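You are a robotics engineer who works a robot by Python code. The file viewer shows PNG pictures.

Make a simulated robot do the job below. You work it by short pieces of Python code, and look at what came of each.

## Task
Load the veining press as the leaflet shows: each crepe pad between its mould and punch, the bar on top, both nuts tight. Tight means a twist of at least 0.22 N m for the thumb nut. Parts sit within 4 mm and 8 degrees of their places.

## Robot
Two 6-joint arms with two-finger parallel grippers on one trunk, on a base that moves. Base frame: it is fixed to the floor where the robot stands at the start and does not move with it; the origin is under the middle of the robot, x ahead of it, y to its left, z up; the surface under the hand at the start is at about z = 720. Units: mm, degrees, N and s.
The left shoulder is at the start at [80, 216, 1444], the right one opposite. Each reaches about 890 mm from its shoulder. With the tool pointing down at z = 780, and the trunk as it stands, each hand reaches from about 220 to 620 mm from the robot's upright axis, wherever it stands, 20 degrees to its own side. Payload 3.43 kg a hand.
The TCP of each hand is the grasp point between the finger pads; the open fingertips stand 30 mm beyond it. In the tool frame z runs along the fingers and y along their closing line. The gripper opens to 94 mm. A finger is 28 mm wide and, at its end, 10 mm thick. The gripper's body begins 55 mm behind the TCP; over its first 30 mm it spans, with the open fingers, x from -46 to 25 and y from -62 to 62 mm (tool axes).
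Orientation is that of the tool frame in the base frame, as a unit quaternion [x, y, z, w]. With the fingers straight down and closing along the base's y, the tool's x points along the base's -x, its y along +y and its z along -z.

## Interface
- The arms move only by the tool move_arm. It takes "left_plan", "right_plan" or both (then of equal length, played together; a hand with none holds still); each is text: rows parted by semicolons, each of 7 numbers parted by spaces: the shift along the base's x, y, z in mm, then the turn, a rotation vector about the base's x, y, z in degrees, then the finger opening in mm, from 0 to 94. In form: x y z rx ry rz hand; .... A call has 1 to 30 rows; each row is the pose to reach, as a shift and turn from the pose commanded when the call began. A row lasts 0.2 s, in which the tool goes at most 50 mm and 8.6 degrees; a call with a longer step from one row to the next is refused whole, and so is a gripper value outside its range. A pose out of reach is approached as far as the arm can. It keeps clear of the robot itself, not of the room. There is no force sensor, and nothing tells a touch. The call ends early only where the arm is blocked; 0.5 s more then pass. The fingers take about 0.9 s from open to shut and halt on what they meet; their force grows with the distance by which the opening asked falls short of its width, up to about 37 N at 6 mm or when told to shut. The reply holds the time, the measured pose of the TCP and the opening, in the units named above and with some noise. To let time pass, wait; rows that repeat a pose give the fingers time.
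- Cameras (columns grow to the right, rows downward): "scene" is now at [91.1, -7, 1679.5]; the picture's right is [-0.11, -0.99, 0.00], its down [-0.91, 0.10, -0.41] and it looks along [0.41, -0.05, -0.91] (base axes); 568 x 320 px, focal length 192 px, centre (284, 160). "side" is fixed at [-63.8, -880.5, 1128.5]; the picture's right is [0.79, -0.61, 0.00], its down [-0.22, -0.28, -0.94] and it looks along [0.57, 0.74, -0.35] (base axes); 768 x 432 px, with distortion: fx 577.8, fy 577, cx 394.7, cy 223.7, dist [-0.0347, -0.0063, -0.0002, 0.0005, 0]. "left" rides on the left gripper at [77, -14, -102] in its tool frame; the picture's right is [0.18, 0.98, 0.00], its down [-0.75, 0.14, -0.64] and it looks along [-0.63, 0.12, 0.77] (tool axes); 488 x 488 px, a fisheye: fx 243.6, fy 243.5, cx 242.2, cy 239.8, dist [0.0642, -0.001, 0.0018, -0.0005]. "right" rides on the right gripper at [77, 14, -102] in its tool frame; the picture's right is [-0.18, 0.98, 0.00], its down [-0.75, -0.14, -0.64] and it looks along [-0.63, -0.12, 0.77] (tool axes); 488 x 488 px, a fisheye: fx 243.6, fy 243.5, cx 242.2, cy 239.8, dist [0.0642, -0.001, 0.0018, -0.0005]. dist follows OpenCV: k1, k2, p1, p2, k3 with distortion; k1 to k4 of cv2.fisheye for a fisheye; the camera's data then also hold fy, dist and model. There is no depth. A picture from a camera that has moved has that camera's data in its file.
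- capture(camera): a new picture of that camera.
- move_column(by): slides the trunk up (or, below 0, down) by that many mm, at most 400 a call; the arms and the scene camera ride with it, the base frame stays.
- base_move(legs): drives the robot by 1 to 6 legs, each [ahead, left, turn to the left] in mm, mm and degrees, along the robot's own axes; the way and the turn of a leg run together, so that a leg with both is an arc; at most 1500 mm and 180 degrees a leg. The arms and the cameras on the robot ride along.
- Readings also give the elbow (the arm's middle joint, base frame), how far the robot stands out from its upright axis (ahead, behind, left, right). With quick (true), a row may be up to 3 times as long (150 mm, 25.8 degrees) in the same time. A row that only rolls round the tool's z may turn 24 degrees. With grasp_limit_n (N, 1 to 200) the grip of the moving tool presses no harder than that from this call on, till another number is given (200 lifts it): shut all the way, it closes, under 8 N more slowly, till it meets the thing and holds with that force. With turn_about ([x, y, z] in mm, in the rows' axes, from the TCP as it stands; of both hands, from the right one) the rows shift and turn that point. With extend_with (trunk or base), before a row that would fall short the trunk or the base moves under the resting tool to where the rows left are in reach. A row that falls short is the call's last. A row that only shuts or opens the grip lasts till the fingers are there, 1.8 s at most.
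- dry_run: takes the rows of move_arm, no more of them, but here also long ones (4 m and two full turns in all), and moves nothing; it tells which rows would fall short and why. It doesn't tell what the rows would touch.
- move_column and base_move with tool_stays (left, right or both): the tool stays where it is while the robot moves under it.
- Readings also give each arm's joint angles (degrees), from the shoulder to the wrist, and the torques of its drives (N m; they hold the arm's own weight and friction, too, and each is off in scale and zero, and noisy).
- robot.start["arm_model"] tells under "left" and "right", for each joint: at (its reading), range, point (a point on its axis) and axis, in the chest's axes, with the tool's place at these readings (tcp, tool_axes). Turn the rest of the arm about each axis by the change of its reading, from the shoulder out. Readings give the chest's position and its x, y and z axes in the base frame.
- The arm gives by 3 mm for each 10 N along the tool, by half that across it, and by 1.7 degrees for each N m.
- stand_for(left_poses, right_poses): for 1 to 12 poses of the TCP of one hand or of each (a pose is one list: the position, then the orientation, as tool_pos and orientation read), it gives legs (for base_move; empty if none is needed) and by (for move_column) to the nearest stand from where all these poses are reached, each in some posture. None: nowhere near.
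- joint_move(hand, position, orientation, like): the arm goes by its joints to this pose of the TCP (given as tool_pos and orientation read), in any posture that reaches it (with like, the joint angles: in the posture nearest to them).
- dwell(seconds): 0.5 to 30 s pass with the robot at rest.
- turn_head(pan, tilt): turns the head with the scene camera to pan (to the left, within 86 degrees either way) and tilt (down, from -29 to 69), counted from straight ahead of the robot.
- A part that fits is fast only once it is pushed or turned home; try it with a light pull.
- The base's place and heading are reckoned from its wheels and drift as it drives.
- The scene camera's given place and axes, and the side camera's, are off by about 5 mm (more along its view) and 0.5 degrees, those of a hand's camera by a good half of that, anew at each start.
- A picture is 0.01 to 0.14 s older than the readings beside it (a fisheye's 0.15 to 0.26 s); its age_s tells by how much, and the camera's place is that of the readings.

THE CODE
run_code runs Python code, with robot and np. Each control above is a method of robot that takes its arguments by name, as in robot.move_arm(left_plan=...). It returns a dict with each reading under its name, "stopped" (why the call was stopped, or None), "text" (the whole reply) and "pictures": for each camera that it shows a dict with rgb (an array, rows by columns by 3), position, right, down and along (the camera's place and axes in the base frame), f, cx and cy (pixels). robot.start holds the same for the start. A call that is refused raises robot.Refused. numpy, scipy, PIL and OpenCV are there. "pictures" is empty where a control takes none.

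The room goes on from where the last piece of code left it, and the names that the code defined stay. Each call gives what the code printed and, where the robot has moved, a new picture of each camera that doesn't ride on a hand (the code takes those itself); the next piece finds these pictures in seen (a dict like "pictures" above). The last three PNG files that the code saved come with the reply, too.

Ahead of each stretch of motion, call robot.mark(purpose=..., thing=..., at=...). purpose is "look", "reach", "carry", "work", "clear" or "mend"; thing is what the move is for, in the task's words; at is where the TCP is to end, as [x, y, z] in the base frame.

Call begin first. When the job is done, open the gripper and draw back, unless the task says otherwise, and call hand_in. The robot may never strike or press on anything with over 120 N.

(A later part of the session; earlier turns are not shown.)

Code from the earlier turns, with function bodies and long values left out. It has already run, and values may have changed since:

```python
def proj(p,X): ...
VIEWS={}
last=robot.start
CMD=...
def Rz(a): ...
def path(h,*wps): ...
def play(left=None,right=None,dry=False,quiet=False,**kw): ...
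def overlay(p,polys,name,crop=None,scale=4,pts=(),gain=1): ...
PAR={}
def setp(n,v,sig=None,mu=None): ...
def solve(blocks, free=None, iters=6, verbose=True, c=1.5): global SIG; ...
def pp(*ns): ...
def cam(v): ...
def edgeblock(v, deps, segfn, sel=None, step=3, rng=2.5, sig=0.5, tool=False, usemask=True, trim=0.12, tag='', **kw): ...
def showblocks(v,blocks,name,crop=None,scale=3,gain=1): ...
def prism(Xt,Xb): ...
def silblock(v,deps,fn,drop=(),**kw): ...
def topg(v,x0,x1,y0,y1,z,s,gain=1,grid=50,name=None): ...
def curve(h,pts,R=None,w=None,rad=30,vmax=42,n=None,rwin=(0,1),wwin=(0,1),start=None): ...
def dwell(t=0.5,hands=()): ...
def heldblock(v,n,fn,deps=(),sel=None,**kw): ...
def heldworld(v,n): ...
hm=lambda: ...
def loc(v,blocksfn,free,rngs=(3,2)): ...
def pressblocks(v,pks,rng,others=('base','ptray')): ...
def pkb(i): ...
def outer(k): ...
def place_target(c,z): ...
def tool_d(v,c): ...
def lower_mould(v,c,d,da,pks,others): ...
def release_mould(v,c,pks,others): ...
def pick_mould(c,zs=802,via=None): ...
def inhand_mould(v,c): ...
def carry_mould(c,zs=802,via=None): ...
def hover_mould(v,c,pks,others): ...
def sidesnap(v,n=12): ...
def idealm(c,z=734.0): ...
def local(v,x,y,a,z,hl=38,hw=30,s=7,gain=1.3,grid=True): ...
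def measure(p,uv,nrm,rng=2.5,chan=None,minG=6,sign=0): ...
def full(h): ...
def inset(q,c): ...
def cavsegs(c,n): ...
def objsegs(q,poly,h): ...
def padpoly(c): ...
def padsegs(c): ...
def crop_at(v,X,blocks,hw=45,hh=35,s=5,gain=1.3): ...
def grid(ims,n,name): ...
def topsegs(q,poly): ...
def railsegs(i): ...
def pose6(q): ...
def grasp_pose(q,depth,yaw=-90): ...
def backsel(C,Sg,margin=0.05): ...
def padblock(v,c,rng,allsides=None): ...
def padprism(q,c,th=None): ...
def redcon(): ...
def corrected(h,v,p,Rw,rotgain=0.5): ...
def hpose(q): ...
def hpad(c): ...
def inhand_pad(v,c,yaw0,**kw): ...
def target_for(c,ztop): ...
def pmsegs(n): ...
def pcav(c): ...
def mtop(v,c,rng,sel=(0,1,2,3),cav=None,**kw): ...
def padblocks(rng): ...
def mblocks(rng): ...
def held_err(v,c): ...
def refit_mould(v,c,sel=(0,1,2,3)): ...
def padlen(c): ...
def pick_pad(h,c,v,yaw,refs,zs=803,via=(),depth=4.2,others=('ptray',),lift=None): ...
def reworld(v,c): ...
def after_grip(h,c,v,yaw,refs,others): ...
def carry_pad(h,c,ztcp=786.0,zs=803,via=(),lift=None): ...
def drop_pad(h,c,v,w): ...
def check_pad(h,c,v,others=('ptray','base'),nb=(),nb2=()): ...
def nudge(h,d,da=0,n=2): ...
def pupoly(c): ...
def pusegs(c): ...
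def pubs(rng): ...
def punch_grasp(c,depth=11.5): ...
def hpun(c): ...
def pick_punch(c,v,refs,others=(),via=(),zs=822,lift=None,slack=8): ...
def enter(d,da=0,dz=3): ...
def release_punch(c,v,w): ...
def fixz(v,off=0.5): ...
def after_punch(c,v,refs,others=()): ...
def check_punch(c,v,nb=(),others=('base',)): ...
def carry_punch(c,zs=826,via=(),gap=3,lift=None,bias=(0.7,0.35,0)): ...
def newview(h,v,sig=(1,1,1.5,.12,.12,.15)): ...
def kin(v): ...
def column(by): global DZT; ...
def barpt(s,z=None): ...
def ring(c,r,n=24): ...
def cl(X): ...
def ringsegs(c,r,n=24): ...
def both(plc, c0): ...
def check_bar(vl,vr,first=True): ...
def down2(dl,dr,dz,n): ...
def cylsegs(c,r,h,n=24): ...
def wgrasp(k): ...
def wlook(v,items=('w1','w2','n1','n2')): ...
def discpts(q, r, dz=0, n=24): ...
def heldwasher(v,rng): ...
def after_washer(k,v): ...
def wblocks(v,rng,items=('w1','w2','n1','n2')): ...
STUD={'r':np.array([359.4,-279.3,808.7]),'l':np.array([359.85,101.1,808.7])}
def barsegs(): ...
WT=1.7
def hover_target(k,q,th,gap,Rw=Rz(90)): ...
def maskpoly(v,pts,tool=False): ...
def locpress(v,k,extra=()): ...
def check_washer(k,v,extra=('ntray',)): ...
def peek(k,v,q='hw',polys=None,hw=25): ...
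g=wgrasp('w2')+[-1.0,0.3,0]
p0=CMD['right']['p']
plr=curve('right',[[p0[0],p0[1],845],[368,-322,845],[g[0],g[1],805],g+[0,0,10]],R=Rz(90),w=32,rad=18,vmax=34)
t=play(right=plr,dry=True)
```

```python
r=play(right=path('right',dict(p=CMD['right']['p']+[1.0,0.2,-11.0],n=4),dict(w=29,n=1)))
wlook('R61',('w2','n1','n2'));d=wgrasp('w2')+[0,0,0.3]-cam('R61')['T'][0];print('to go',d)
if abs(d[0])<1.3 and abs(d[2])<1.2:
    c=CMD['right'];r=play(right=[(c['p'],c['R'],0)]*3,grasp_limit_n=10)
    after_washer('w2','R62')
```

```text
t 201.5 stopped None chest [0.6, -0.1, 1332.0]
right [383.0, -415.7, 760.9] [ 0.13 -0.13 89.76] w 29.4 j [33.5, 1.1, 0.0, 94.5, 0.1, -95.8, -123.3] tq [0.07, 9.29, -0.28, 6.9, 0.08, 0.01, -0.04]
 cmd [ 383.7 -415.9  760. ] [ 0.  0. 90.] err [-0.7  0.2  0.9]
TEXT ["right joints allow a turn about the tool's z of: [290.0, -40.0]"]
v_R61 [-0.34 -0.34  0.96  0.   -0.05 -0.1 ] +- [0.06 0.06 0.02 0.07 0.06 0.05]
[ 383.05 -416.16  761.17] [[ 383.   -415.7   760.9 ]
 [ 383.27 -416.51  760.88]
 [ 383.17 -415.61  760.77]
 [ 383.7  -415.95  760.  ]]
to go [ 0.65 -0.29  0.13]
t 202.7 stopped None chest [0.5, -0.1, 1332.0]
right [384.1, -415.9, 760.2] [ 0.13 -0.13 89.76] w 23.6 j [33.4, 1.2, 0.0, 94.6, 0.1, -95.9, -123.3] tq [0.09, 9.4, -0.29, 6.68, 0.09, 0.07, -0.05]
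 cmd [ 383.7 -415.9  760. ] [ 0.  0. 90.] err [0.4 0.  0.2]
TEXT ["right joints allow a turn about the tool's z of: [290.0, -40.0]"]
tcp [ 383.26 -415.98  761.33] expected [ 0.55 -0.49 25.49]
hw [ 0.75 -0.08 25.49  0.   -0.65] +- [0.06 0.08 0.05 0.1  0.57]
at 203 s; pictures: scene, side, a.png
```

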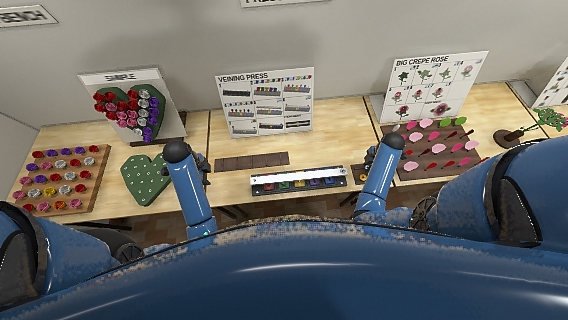

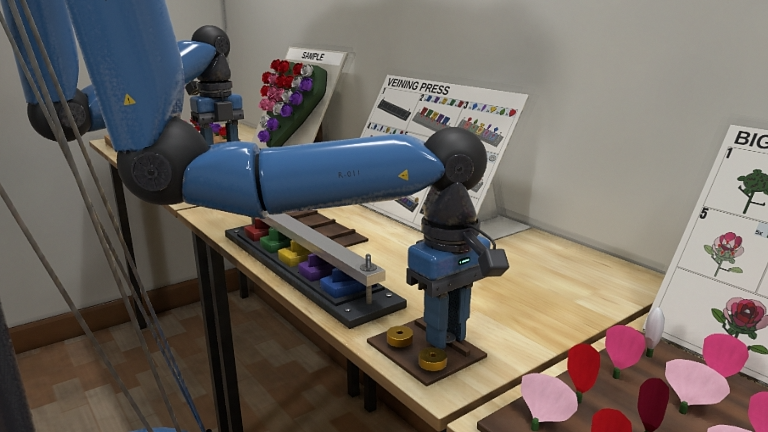

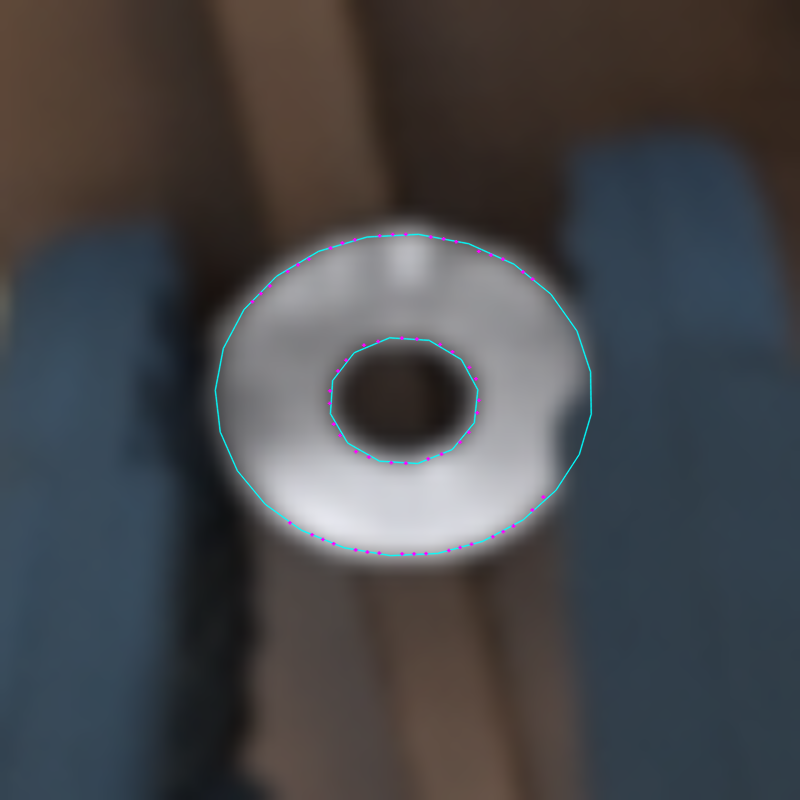

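```python
t=hover_target('l',PAR['hw'],WT,2.5);print(t)
p0=CMD['right']['p'];tc=t-[0,0.6,0.6]
pl=curve('right',[[p0[0],p0[1],805],[385,-340,852],[385,-100,852],[tc[0],tc[1],852],tc+[0,0,1]],rad=22,vmax=40)+[(tc,Rz(90),0)]
print(np.round([p[0] for p in pl]))
tx=play(right=pl,dry=True)
def check_washer(k,v,extra=('ntray',)):
    newview('right',v,(.8,.8,1,.08,.08,.1));fixz(v);sidesnap('D'+v)
    maskpoly(v,discpts(PAR['hw'],14),True)
    B=locpress(v,k,extra);pp('v_'+v);pos,Rt=cam(v)['T'];w=pos+Rt.apply(PAR['hw'][:3]+[0,0,WT]);print('tcp',pos,'kin',kin(v)[:3].mean(0),'cmd',CMD['right']['p'],'stud-washer',STUD[k]-w)
    showblocks(v,B,'b.png',(110,0,400,290),3,1.1)
    u=np.round(proj(cam(v),w)).astype(int);us=np.round(proj(cam('D'+v),w)).astype(int)
    st=[cl(ring(STUD[k],3.05)),cl(ring(np.r_[STUD[k][:2],788.3],4))];wa=[cl(pos+Rt.apply(discpts(PAR['hw'],r_))) for r_ in PAR['wd'][:2]]
    grid([overlay(cam(v),[],None,(u[0]-25,u[1]-28,u[0]+25,u[1]+22),9),overlay(cam(v),st+wa,None,(u[0]-25,u[1]-28,u[0]+25,u[1]+22),9),overlay(cam('D'+v),st+wa,None,(us[0]-25,us[1]-25,us[0]+25,us[1]+25),9)],3,'a.png')
    return STUD[k]-w
if 'every row is in reach' in tx:
    robot.mark(purpose='carry',thing='washer',at=list(t-[0,0,18]))
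    r=play(right=pl,quiet=True);dwell(0.5,['right'])
    d=check_washer('l','R63',('ptray',))
```

```text
[359.77 101.85 838.39]
[[ 384. -416.  769.]
 [ 384. -414.  793.]
 [ 384. -389.  821.]
 [ 385. -357.  842.]
 [ 385. -320.  851.]
 [ 385. -282.  852.]
 [ 385. -244.  852.]
 [ 385. -205.  852.]
 [ 385. -167.  852.]
 [ 385. -129.  852.]
 [ 383.  -91.  852.]
 [ 379.  -53.  852.]
 [ 374.  -15.  852.]
 [ 370.   23.  852.]
 [ 365.   61.  852.]
 [ 361.   91.  851.]
 [ 360.  101.  843.]
 [ 360.  101.  839.]
 [ 360.  101.  838.]]
every row is in reach
TEXT ["right joints allow a turn about the tool's z of: [210.0, -130.0]"]
t 207.2 stopped None chest [0.6, -0.1, 1332.0]
right [359.9, 100.5, 838.7] [ 0.13 -0.13 89.76] w 23.6 j [-48.5, 11.3, 0.0, 96.0, 0.2, -107.2, -41.3] tq [0.13, 12.11, -0.31, 6.92, 0.09, -0.01, -0.04]
v_R63 [-0.52 -1.64  0.72  0.02  0.13  0.05] +- [0.17 0.55 0.02 0.07 0.05 0.05]
tcp [359.21  99.26 838.87] kin [359.23 100.16 838.53] cmd [359.77 101.25 837.79] stud-washer [ 0.67  2.48 -2.99]
at 207 s; pictures: scene, side, b.png, a.png
```

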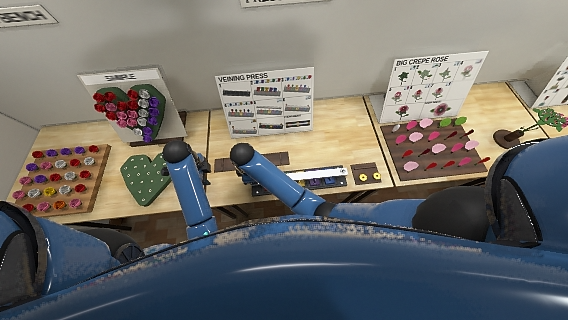

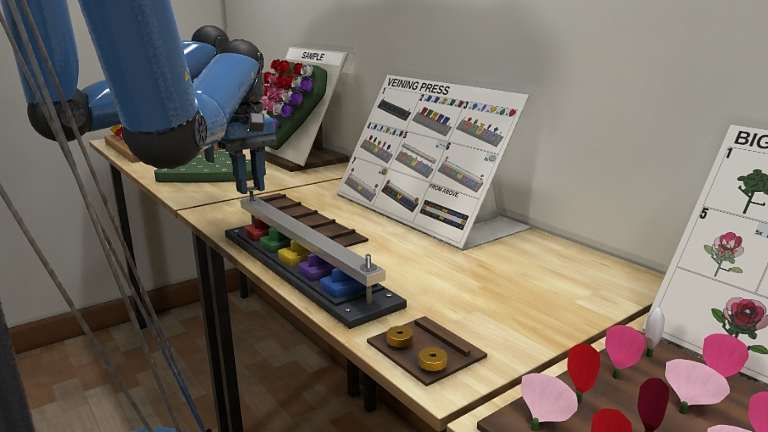

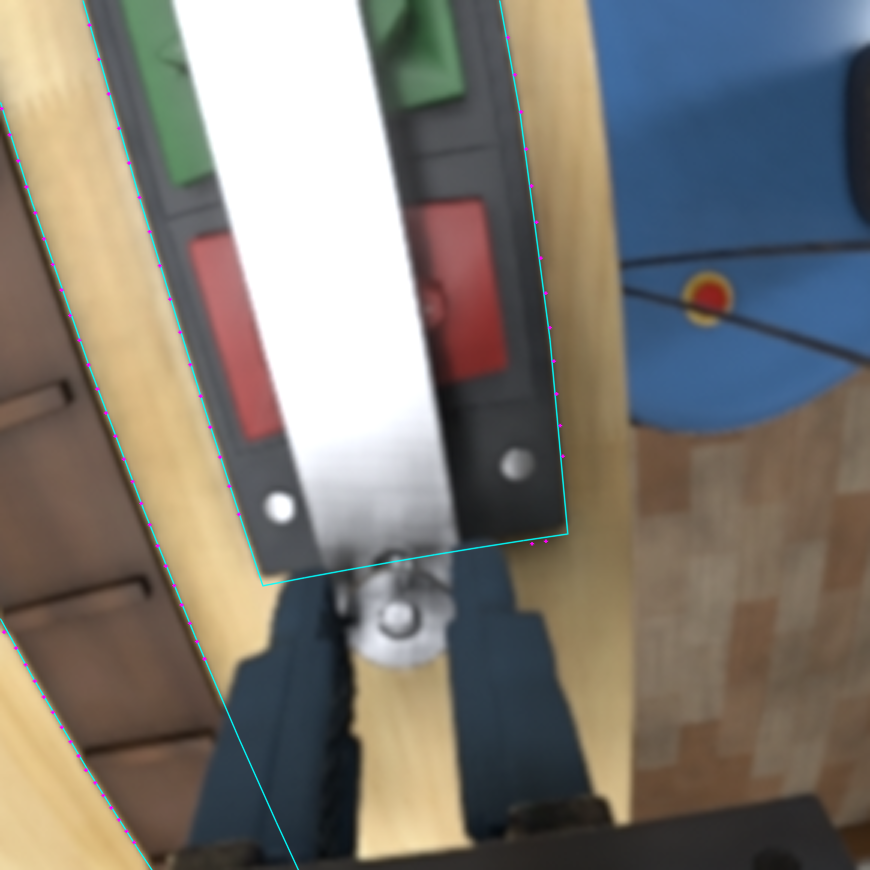

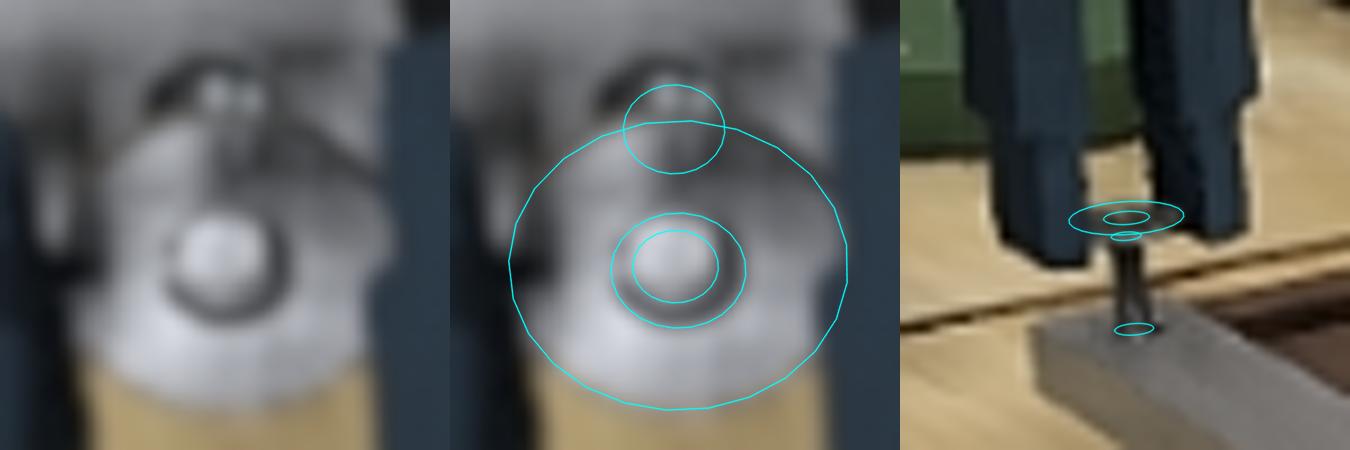

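```python
r=enter([0.8,1.1,-3.0],dz=3.5)
peek('l','R64')
```

```text
t 208.6 stopped None chest [0.6, -0.1, 1332.0]
right [360.1, 101.9, 833.3] [ 0.13  0.   89.76] w 23.6 j [-48.5, 11.4, 0.0, 94.7, 0.3, -106.1, -41.3] tq [0.12, 12.72, -0.27, 7.3, -0.02, 0.28, -0.01]
 cmd [360.6 102.3 831.3] [ 0.  0. 90.] err [-0.5 -0.4  2. ]
TEXT ["right joints allow a turn about the tool's z of: [210.0, -130.0]"]
tcp [360.32 102.14 833.1 ]
at 209 s; pictures: scene, side, a.png
```

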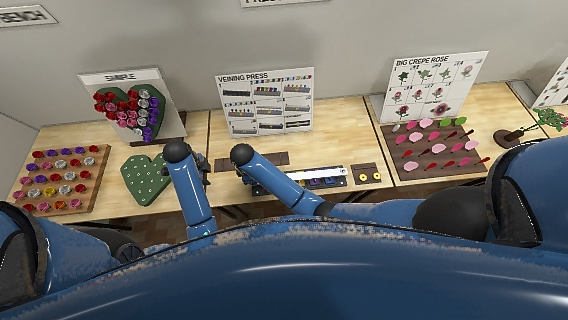

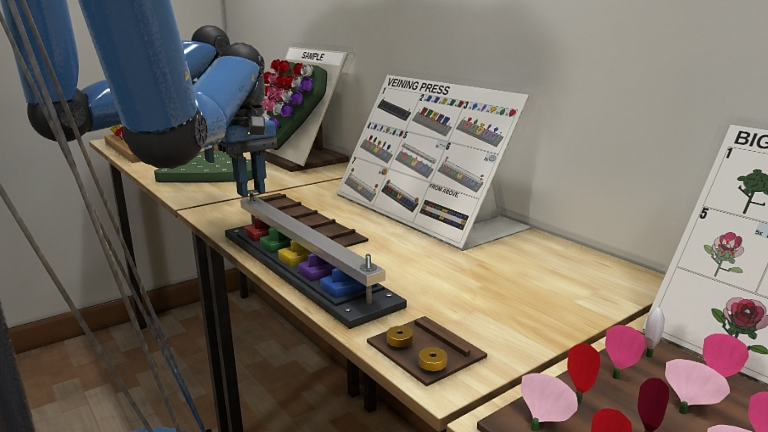

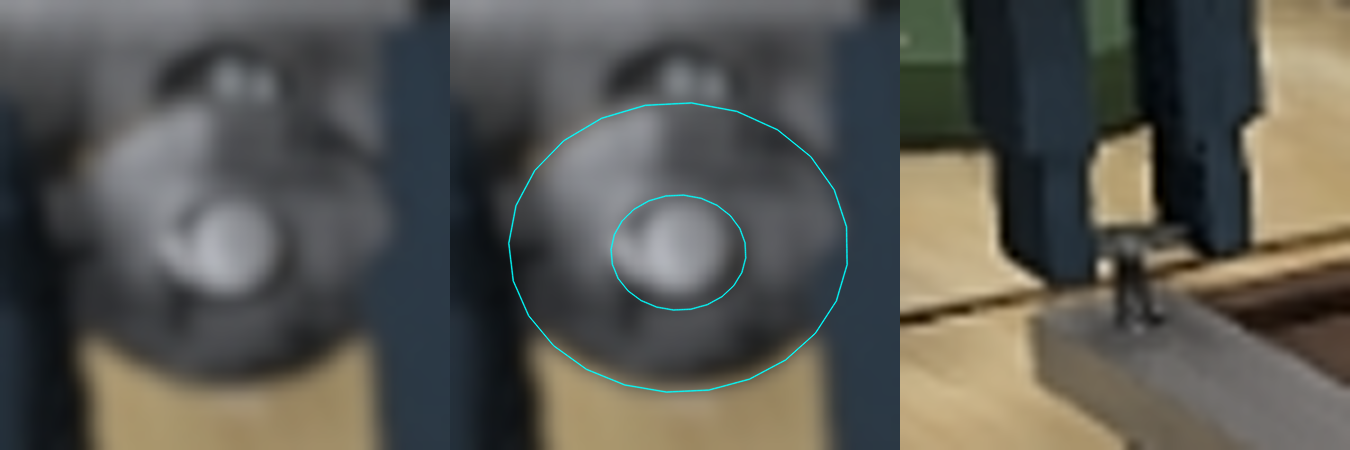

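```python
newview('right','R65',(.8,.8,1,.08,.08,.1));fixz('R65');sidesnap('DR65')
def mouldblocks(v,cs,rng):
    return [edgeblock(v,['pm_'+c],lambda c=c:pmsegs('pm_'+c)[:4],rng=rng,step=3,minG=5,trim=0.03,sig=0.7) for c in cs]
def locpress(v,k,extra=()):
    h=VIEWS[v]['cam'];b=barsegs().reshape(-1,3);ctr=np.r_[PAR['barp'][:2],780]
    for y0 in np.arange(-212,200,20.):
        maskpoly(v,np.array([ctr+[x,y,z] for x in (-18,18) for y in (y0,y0+24) for z in (-26,9)]))
    return loc(v,lambda rng:pressblocks(v,{},rng,('base',*extra))+mouldblocks(v,('red','green') if k=='l' else ('blue','purple'),rng),['v_'+v],(3,2,2))
for v in ('R63','R65'):
    maskpoly(v,discpts(PAR['hw'],14),True);B=locpress(v,'l',('ptray',));pp('v_'+v);pos,Rt=cam(v)['T'];w=pos+Rt.apply(PAR['hw'][:3]+[0,0,WT]);print('tcp',pos,'kin',kin(v)[:3].mean(0),'stud-washer',STUD['l']-w)
showblocks(v,B,'b.png',(110,0,400,290),3,1.1)
u=np.round(proj(cam(v),w)).astype(int);us=np.round(proj(cam('D'+v),w)).astype(int)
ims=[]
for tl in (0,-15,15):
    q=PAR['hw'].copy();q[4]=tl
    wa=[cl(pos+Rt.apply(discpts(q,r_))) for r_ in PAR['wd'][:2]]+[cl(ring(STUD['l'],3.05))]
    ims+=[overlay(cam(v),wa,None,(u[0]-25,u[1]-25,u[0]+25,u[1]+25),9,gain=1.3)]
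for tl in (0,-15,15):
    q=PAR['hw'].copy();q[4]=tl
    wa=[cl(pos+Rt.apply(discpts(q,r_))) for r_ in PAR['wd'][:1]]
    ims+=[overlay(cam('D'+v),wa,None,(us[0]-15,us[1]-15,us[0]+15,us[1]+15),15,gain=1.3)]
grid(ims,3,'a.png')
```

```text
v_R63 [-0.3   0.54  0.72 -0.02  0.19  0.06] +- [0.14 0.14 0.02 0.06 0.05 0.05]
tcp [359.43 101.44 838.88] kin [359.23 100.16 838.53] stud-washer [ 0.47  0.32 -2.99]
v_R65 [ 0.28  0.46  1.1  -0.17 -0.25 -0.07] +- [0.15 0.14 0.02 0.07 0.05 0.05]
tcp [360.6  102.6  833.11] kin [360.23 101.76 832.92] stud-washer [-0.87 -0.74  2.77]
at 209 s; pictures: b.png, a.png
```

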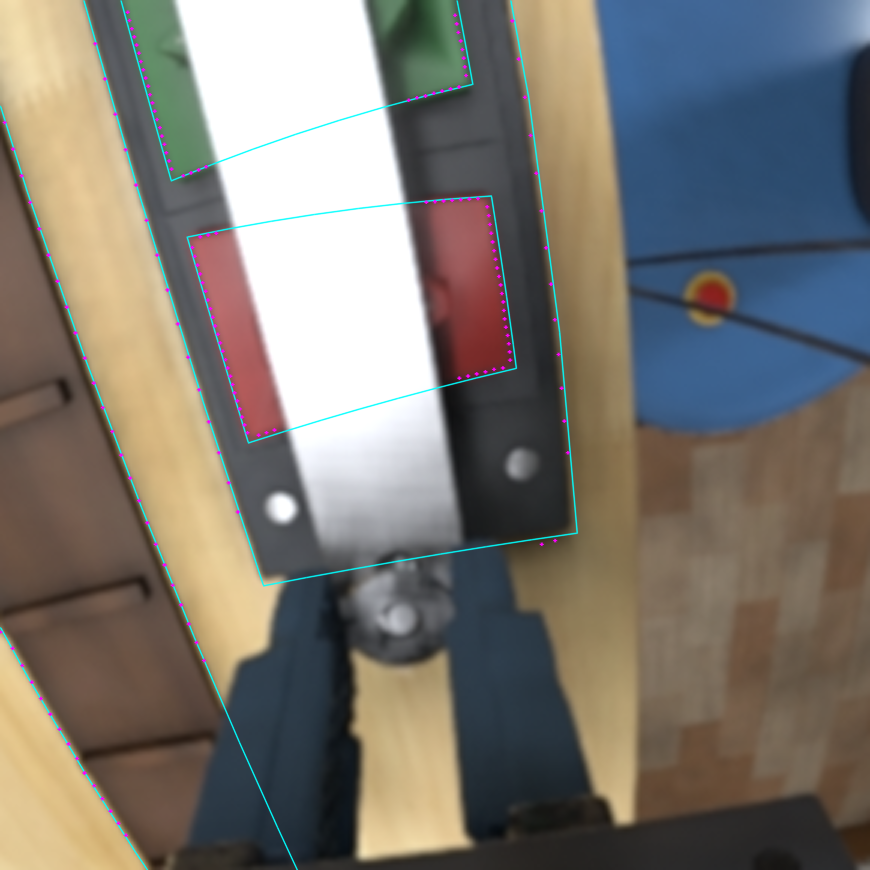

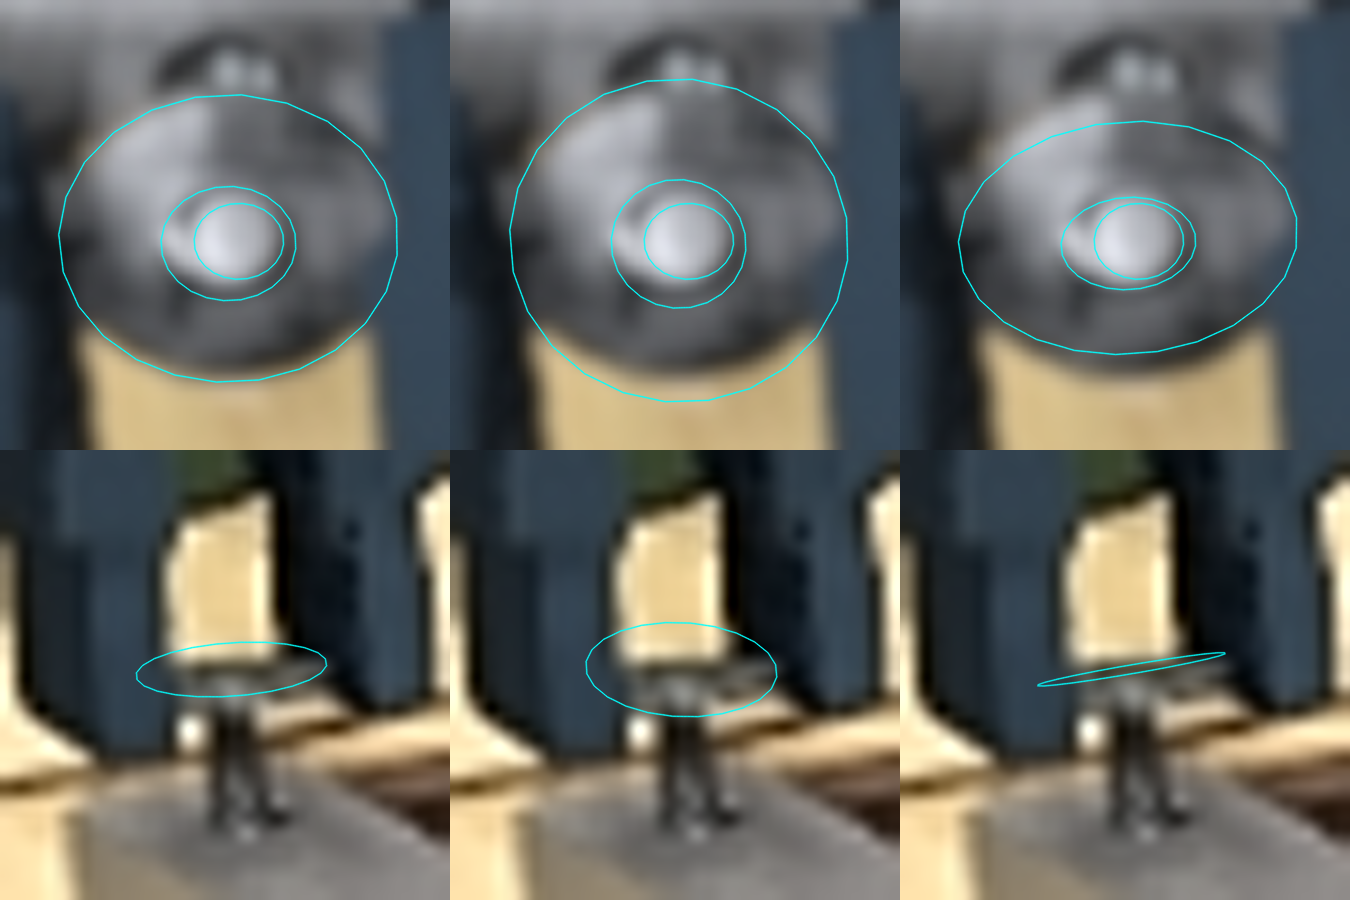

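```python
p=CMD['right']['p']+[-0.7,-0.8,0]
r=play(right=path('right',dict(p=p,n=1),dict(p=p+[0,0,-1],n=1),dict(p=p+[0,0,-12.0],n=4),dict(n=1)))
peek('l','R66')
```

```text
t 210.0 stopped None chest [0.6, 0.0, 1332.0]
right [360.2, 102.6, 819.6] [ 0.13 -0.13 89.76] w 23.6 j [-48.6, 11.0, 0.0, 93.0, 0.2, -103.9, -41.2] tq [-0.14, 12.05, -0.2, 6.88, 0.16, 0.0, -0.04]
 cmd [359.9 101.5 819.3] [ 0.  0. 90.] err [0.3 1.1 0.3]
TEXT ["right joints allow a turn about the tool's z of: [210.0, -130.0]"]
tcp [359.9  102.01 820.04]
at 210 s; pictures: scene, side, a.png
```

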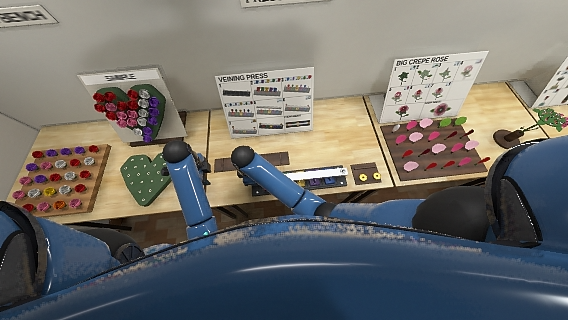

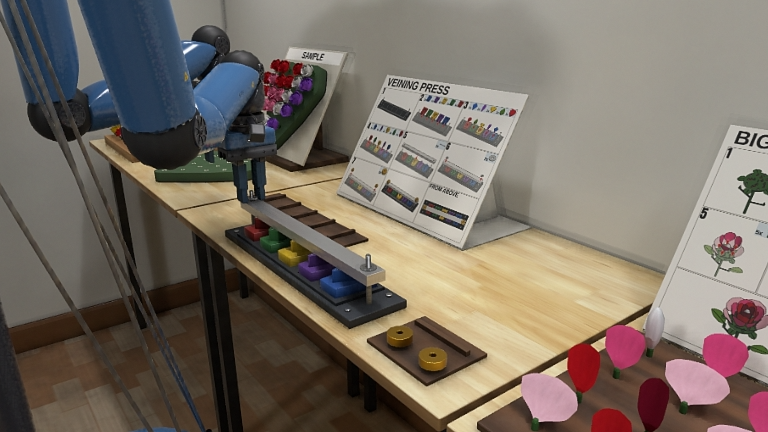

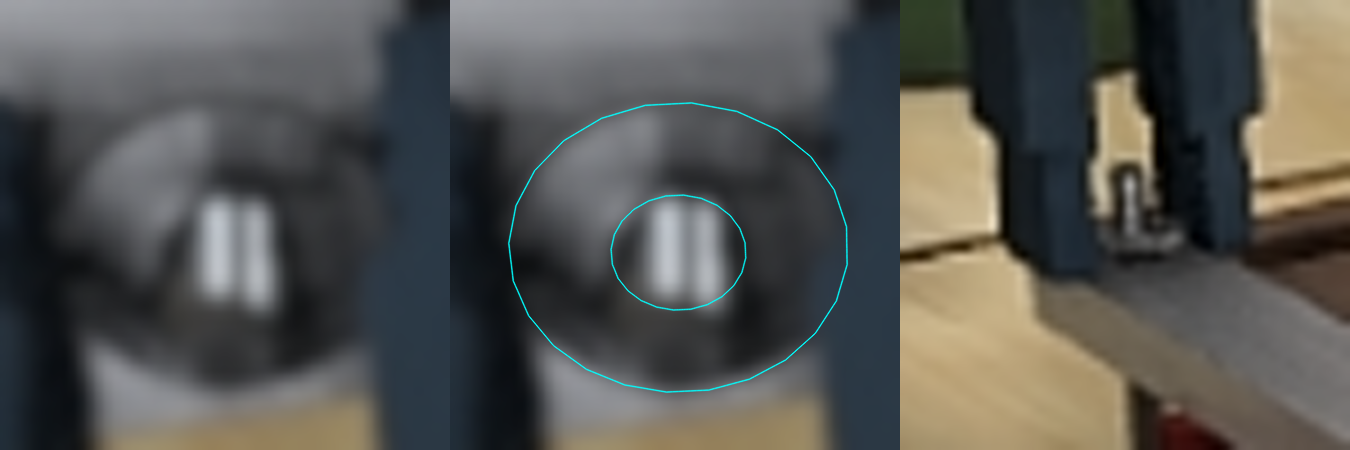

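```python
robot.mark(purpose='clear',thing='washer',at=list(CMD['right']['p']))
r=play(right=path('right',dict(w=42,n=1),dict(n=1)))
peek('l','R67')
ims=[]
for v,k in (('R57','n1'),('R58','n1'),('R59','n1'),('R55','n2'),('R60','n2'),('R61','n2')):
    P=PAR[k];im=topg(v,P[0]-22,P[0]+22,P[1]-22,P[1]+22,P[2],10,gain=1.2,grid=1000);ims.append(im)
grid(ims,3,'b.png')
u=np.round(proj(cam('DR67'),[337,-412,733])).astype(int)
overlay(cam('DR67'),[],'c.png',(u[0]-42,u[1]-30,u[0]+42,u[1]+30),14,gain=1.8);
```

```text
t 211.0 stopped None chest [0.6, 0.0, 1332.0]
right [360.4, 102.7, 819.3] [ 0.13 -0.13 89.76] w 42.3 j [-48.6, 11.0, 0.0, 93.0, 0.2, -103.9, -41.2] tq [0.13, 12.58, -0.25, 6.88, 0.09, 0.0, -0.04]
 cmd [359.9 101.5 819.3] [ 0.  0. 90.] err [0.5 1.2 0. ]
TEXT ["right joints allow a turn about the tool's z of: [210.0, -130.0]"]
tcp [359.96 102.04 819.91]
at 211 s; pictures: scene, side, a.png, b.png, c.png
```

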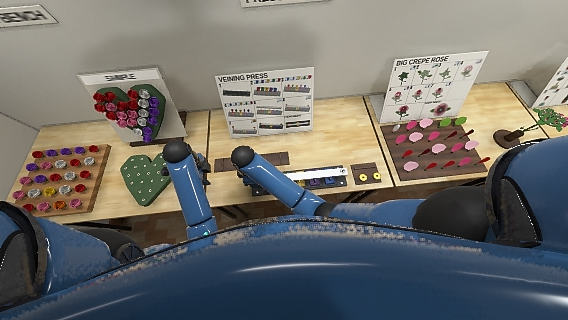

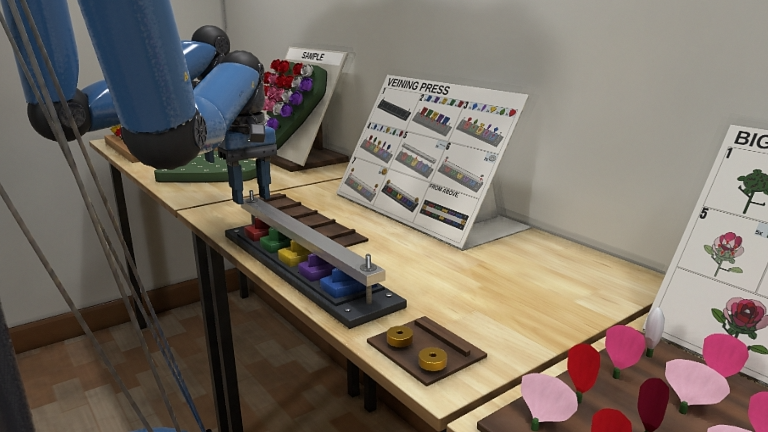

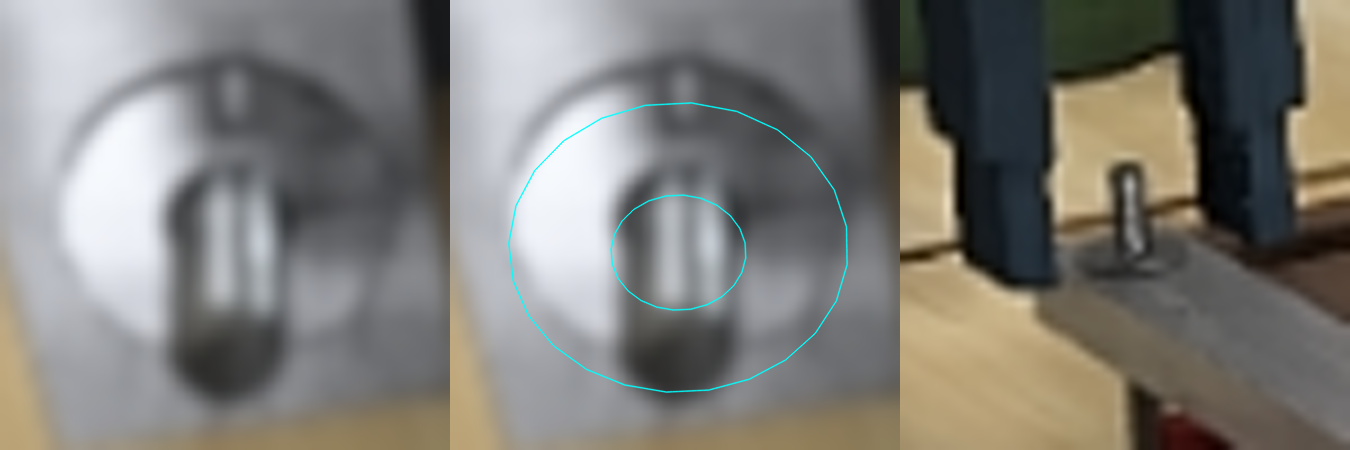

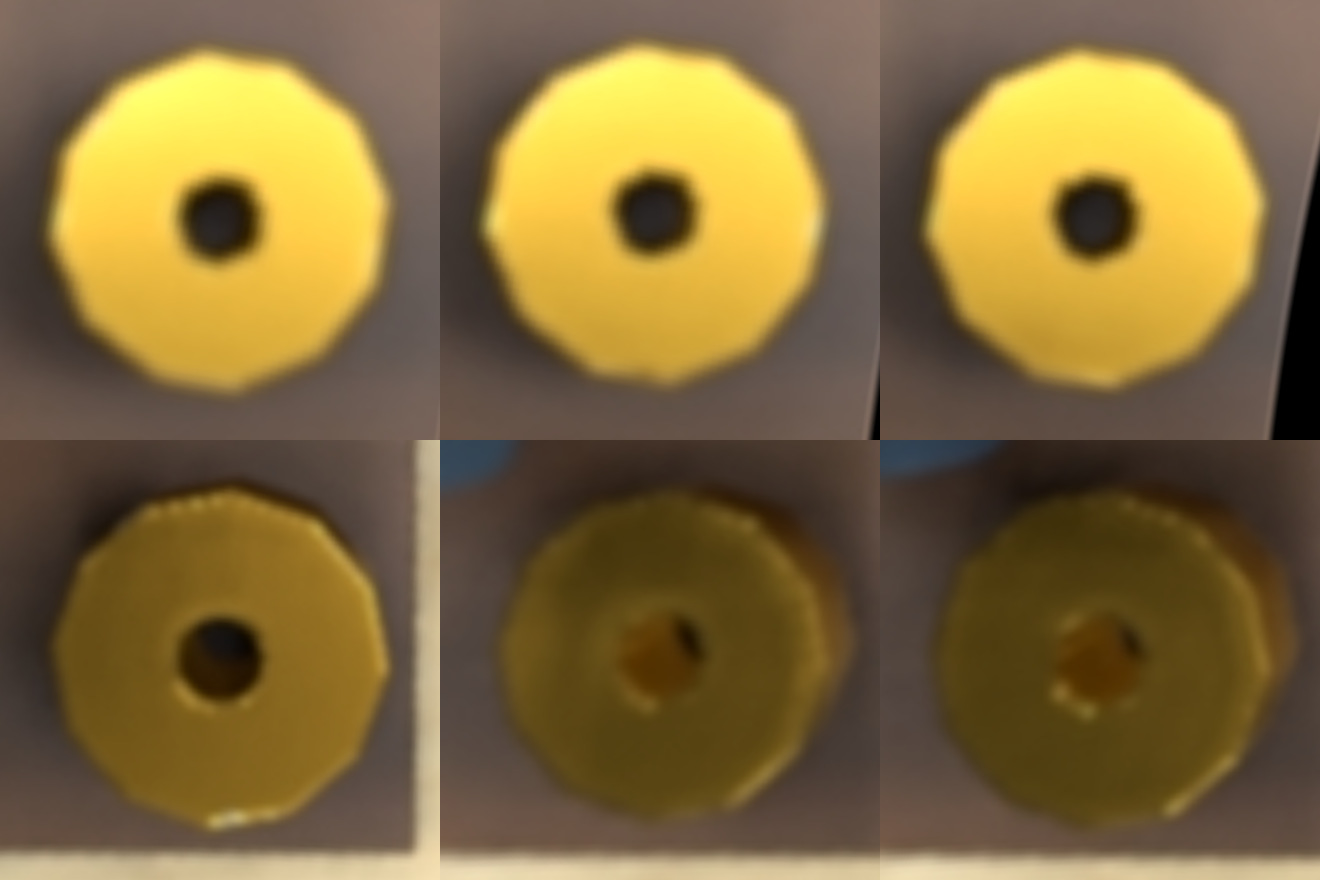

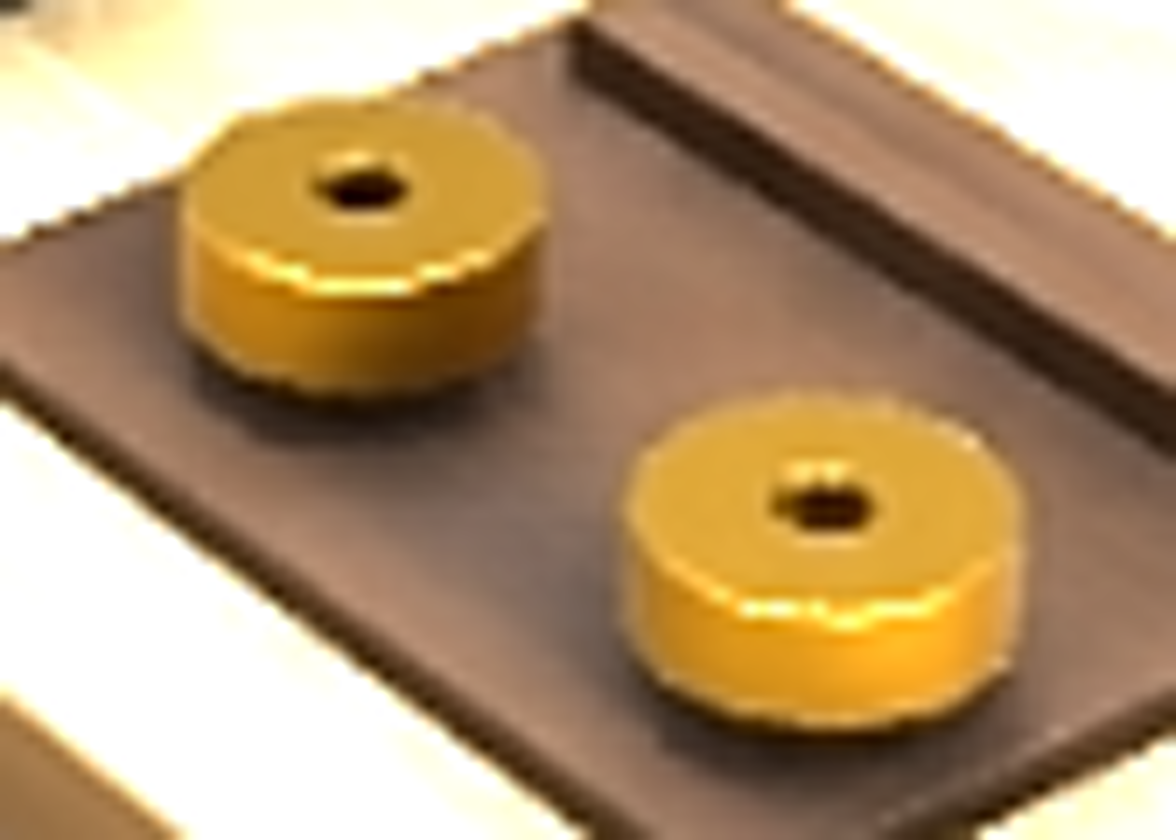

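```python
def gon(r,a,n=12): t=np.radians(a+np.arange(n)*360/n);return np.stack([r*np.cos(t),r*np.sin(t)],1)
setp('g1',[*PAR['n1'],5],[1,1,.2,5]);setp('g2',[*PAR['n2'],-4],[1,1,.2,5]);setp('gd',[17,4.4,11.3],[.5,.5,.7])
def nutsegs(q): 
    g=gon(PAR['gd'][0],q[3]);return prism(np.c_[g+q[:2],np.full(12,q[2])],np.c_[g+q[:2],np.full(12,q[2]-PAR['gd'][2])])
def nblocks(v,k,rng):
    return [silblock(v,[k,'gd'],lambda:nutsegs(PAR[k]),rng=rng,step=1.5,minG=5,chan=(1,.5,-1.5),trim=.1),edgeblock(v,[k,'gd'],lambda:ringsegs(PAR[k][:3],PAR['gd'][1],12),rng=min(rng,1.5),step=2,minG=5,sig=1.0)]
use=[('R57','g1'),('R55','g1'),('R54','g1'),('R2','g1'),('R4','g1'),('DR67','g1'),('R55','g2'),('R54','g2'),('R61','g2'),('R2','g2'),('DR67','g2')]
for rng in (2,1.5,1.5):
    B=[b for v,k in use for b in nblocks(v,k,rng)];solve(B,free=['g1','g2','gd'])
for k in ('g1','g2','gd'):pp(k)
ims=[]
for v,k in use[:3]+use[6:9]:
    u=np.round(proj(cam(v),PAR[k][:3])).astype(int);y0=max(0,u[1]-42);ims.append(showblocks(v,B,None,(u[0]-42,y0,u[0]+42,y0+84),5))
grid(ims,3,'a.png')
# dry run: stay near the left stud, wind back and turn
c=CMD['right'];pz=np.array([359.85,101.1,845])
pl=[(pz,Rz(a),42) for a in [90,120,150,180,200,170,140,110,80,50,20,-10,-40,-70,-100,-115]]
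play(right=pl,dry=True)
```

```text
median |r| 0.5164796763120163 n 893
median |r| 0.5220629179626579 n 888
median |r| 0.5213746308829071 n 887
g1 [ 336.75 -380.19  741.67    4.41] +- [0.04 0.04 0.07 0.77]
g2 [ 336.12 -444.06  741.72   -4.88] +- [0.03 0.02 0.09 0.47]
gd [16.57  4.54 11.27] +- [0.02 0.06 0.12]
right hand would fall short: row 15, 16 (row 15: joint 6 at its end (1 is at the shoulder); short by 1.0 mm and 39.0 degrees; another posture of the arm reaches the last pose; with extend_with the robot looks for a place from which the rows are in reach)
at 211 s; pictures: scene, side, a.png
```

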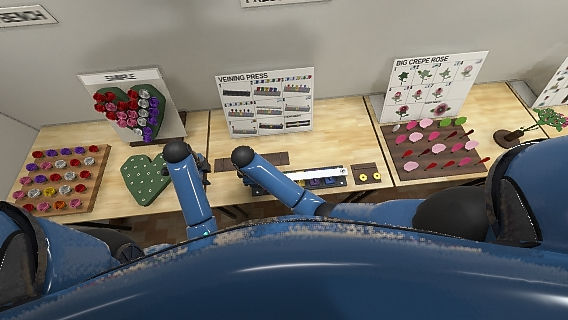

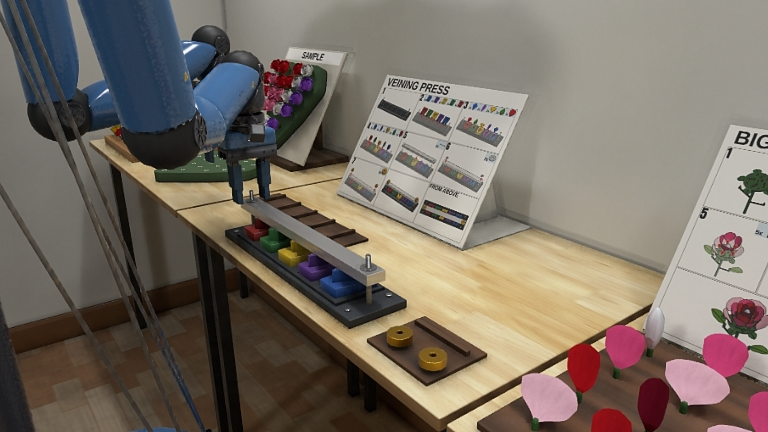

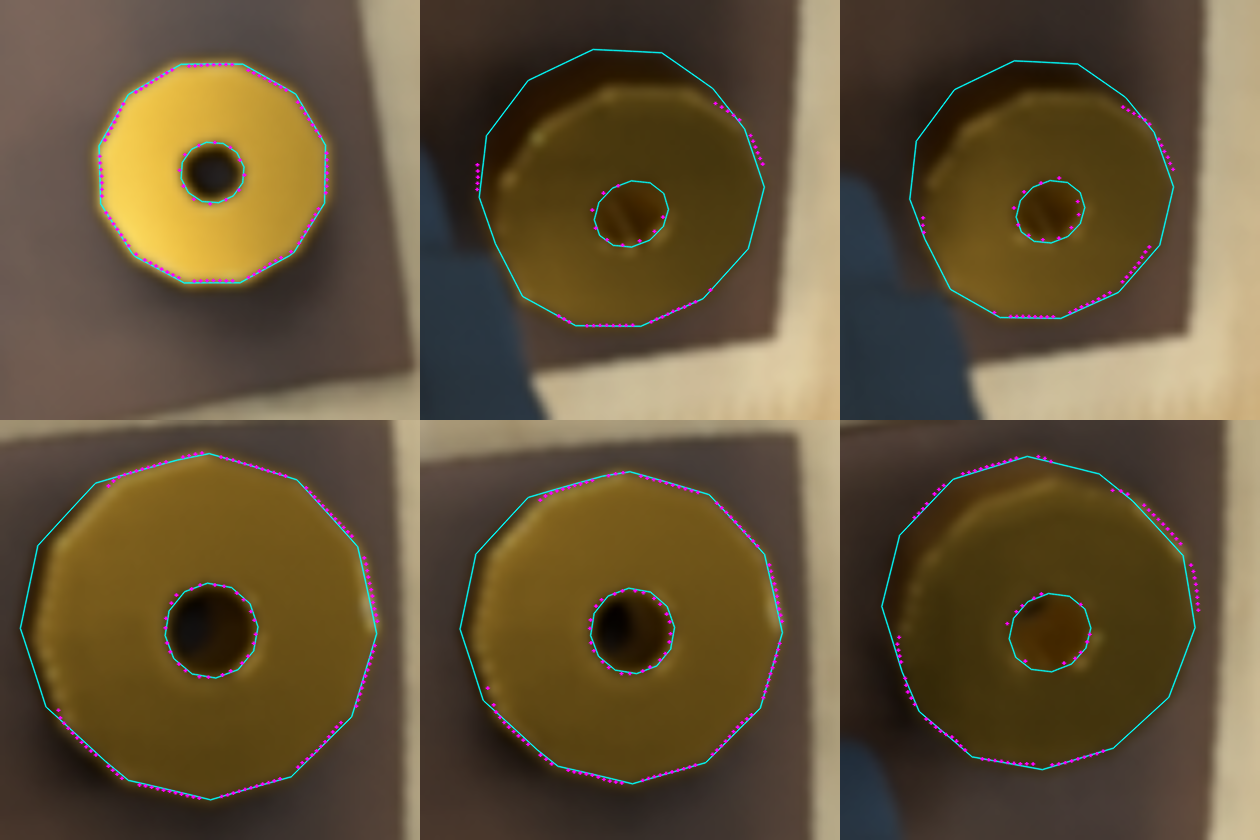

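```python
def txt(rws): return '; '.join(' '.join('%.3f'%x for x in r) for r in rws)
d=pz-CMD['right']['p']
print(robot.dry_run(right_plan=txt([[*d,0,0,a-90,42] for a in [90,120,150,180,210,180,150,110,80,50,20,-10,-40,-70,-100,-115]]))['text'])
d=np.array([359.4,-279.3,845])-CMD['right']['p']
print(robot.dry_run(right_plan=txt([[*d,0,0,a-90,42] for a in [90,120,150,110,80,50,20,-10,-40,-70,-100,-130,-160,-175]]))['text'])
d=np.array([359.85,101.1,845])-CMD['left']['p']
print(last['left_joint angles'],robot.start['arm_model']['left'].keys() if hasattr(robot.start['arm_model']['left'],'keys') else '')
print([ (j['range']) for j in robot.start['arm_model']['right']['joints']] if 'joints' in robot.start['arm_model']['right'] else robot.start['arm_model']['right'])
```

```text
every row is in reach
every row is in reach
[13.5, -5.3, 0.0, 119.1, 0.0, -113.8, -103.8] dict_keys(['at', 'range', 'point', 'axis', 'slides', 'tcp', 'tool_axes'])
{'at': [40.15, -9.76, 0.0, 124.54, 0.0, -114.78, -40.13], 'range': [[-107.0, 107.0], [-66.0, 124.0], [0.0, 0.0], [2.0, 147.0], [-164.0, 164.0], [-115.0, 115.0], [-172.0, 172.0]], 'point': [[79.7, -215.5, 102.1], [79.7, -215.5, 0.2], [65.7, -203.7, -106.9], [60.7, -199.5, -363.2], [143.1, -269.0, -354.2], [293.0, -395.4, -263.7], [293.0, -395.4, -333.7]], 'axis': [[0.0002, -0.0001, -1.0], [-0.6448, -0.7644, -0.0001], [0.0, 0.0, 0.0], [-0.6448, -0.7644, -0.0001], [0.6939, -0.5854, 0.4193], [-0.6448, -0.7644, 0.0], [0.0002, -0.0001, -1.0]], 'slides': [False, False, False, False, False, False, False], 'tcp': [293.0, -395.4, -468.7], 'tool_axes': [[-1.0, 0.0003, -0.0002], [0.0003, 1.0, -0.0001], [0.0002, -0.0001, -1.0]]}
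at 211 s; pictures: scene, side
```

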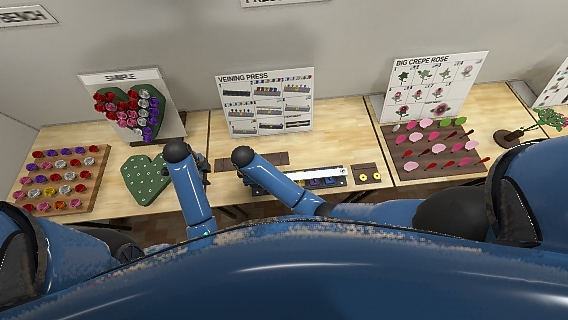

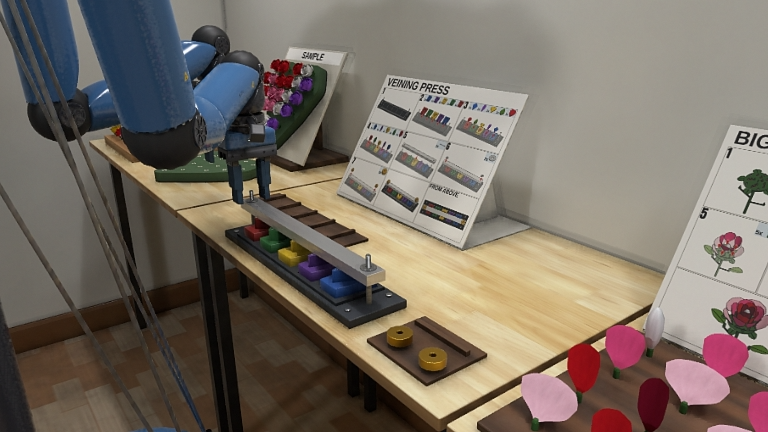

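```python
def ngrasp(k): return np.array([PAR[k][0],PAR[k][1],PAR[k][2]-12+30.6])
YAW={'right':90.0,'left':-90.0}
a1=90+PAR['g1'][3]+15;g=ngrasp('g1');p0=CMD['right']['p'];gc=g-[0.3,0.2,0.9]
plr=curve('right',[[p0[0],p0[1],850],[352,-330,850],[gc[0],gc[1],812],gc+[0,0,14]],R=Rz(a1),w=42,rad=20,rwin=(0.2,0.8),vmax=42)
print(np.round([p[0] for p in plr]))
def nlook(v,ks):
    newview('right',v,(.8,.8,1,.08,.08,.1));fixz(v)
    B=loc(v,lambda rng:[b for k in ks for b in nblocks(v,k,rng)]+pressblocks(v,{},rng,('ntray',)),['v_'+v],(3,2,2));pp('v_'+v);print(cam(v)['T'][0],kin(v))
    showblocks(v,B,'a.png',(130,40,370,280),4,1.3)
t=play(right=plr,dry=True)
if 'every row is in reach' in t:
    robot.mark(purpose='reach',thing='thumb nut',at=list(g))
    r=play(right=plr+[plr[-1]]*2)
    nlook('R68',('g1','g2'));print('to go',g-cam('R68')['T'][0])
```

```text
[[ 360.  102.  829.]
 [ 360.   86.  848.]
 [ 359.   44.  850.]
 [ 358.    2.  850.]
 [ 357.  -40.  850.]
 [ 357.  -82.  850.]
 [ 356. -124.  850.]
 [ 355. -166.  850.]
 [ 354. -208.  850.]
 [ 353. -249.  850.]
 [ 353. -291.  850.]
 [ 350. -333.  845.]
 [ 341. -367.  822.]
 [ 337. -380.  794.]
 [ 336. -380.  778.]
 [ 336. -380.  773.]]
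every row is in reach
t 214.8 stopped None chest [0.6, -0.1, 1332.0]
right [337.3, -381.1, 774.7] [ -0.     0.13 109.47] w 42.3 j [32.7, -8.0, 0.0, 106.6, -0.1, -98.7, -142.2] tq [0.03, 6.27, -0.15, 6.81, 0.07, 0.09, -0.03]
 cmd [ 336.4 -380.4  773.4] [  0.     0.   109.41] err [ 0.9 -0.7  1.3]
TEXT ["right joints allow a turn about the tool's z of: [310.0, -30.0]"]
v_R68 [ 0.11 -0.82  1.26 -0.08 -0.01  0.05] +- [0.07 0.05 0.02 0.06 0.06 0.04]
[ 337.02 -381.57  775.21] [[ 337.3  -381.1   774.7 ]
 [ 337.99 -381.28  775.25]
 [ 337.16 -380.89  775.09]
 [ 336.45 -380.39  773.37]]
to go [ -0.28   1.38 -14.94]
at 215 s; pictures: scene, side, a.png
```

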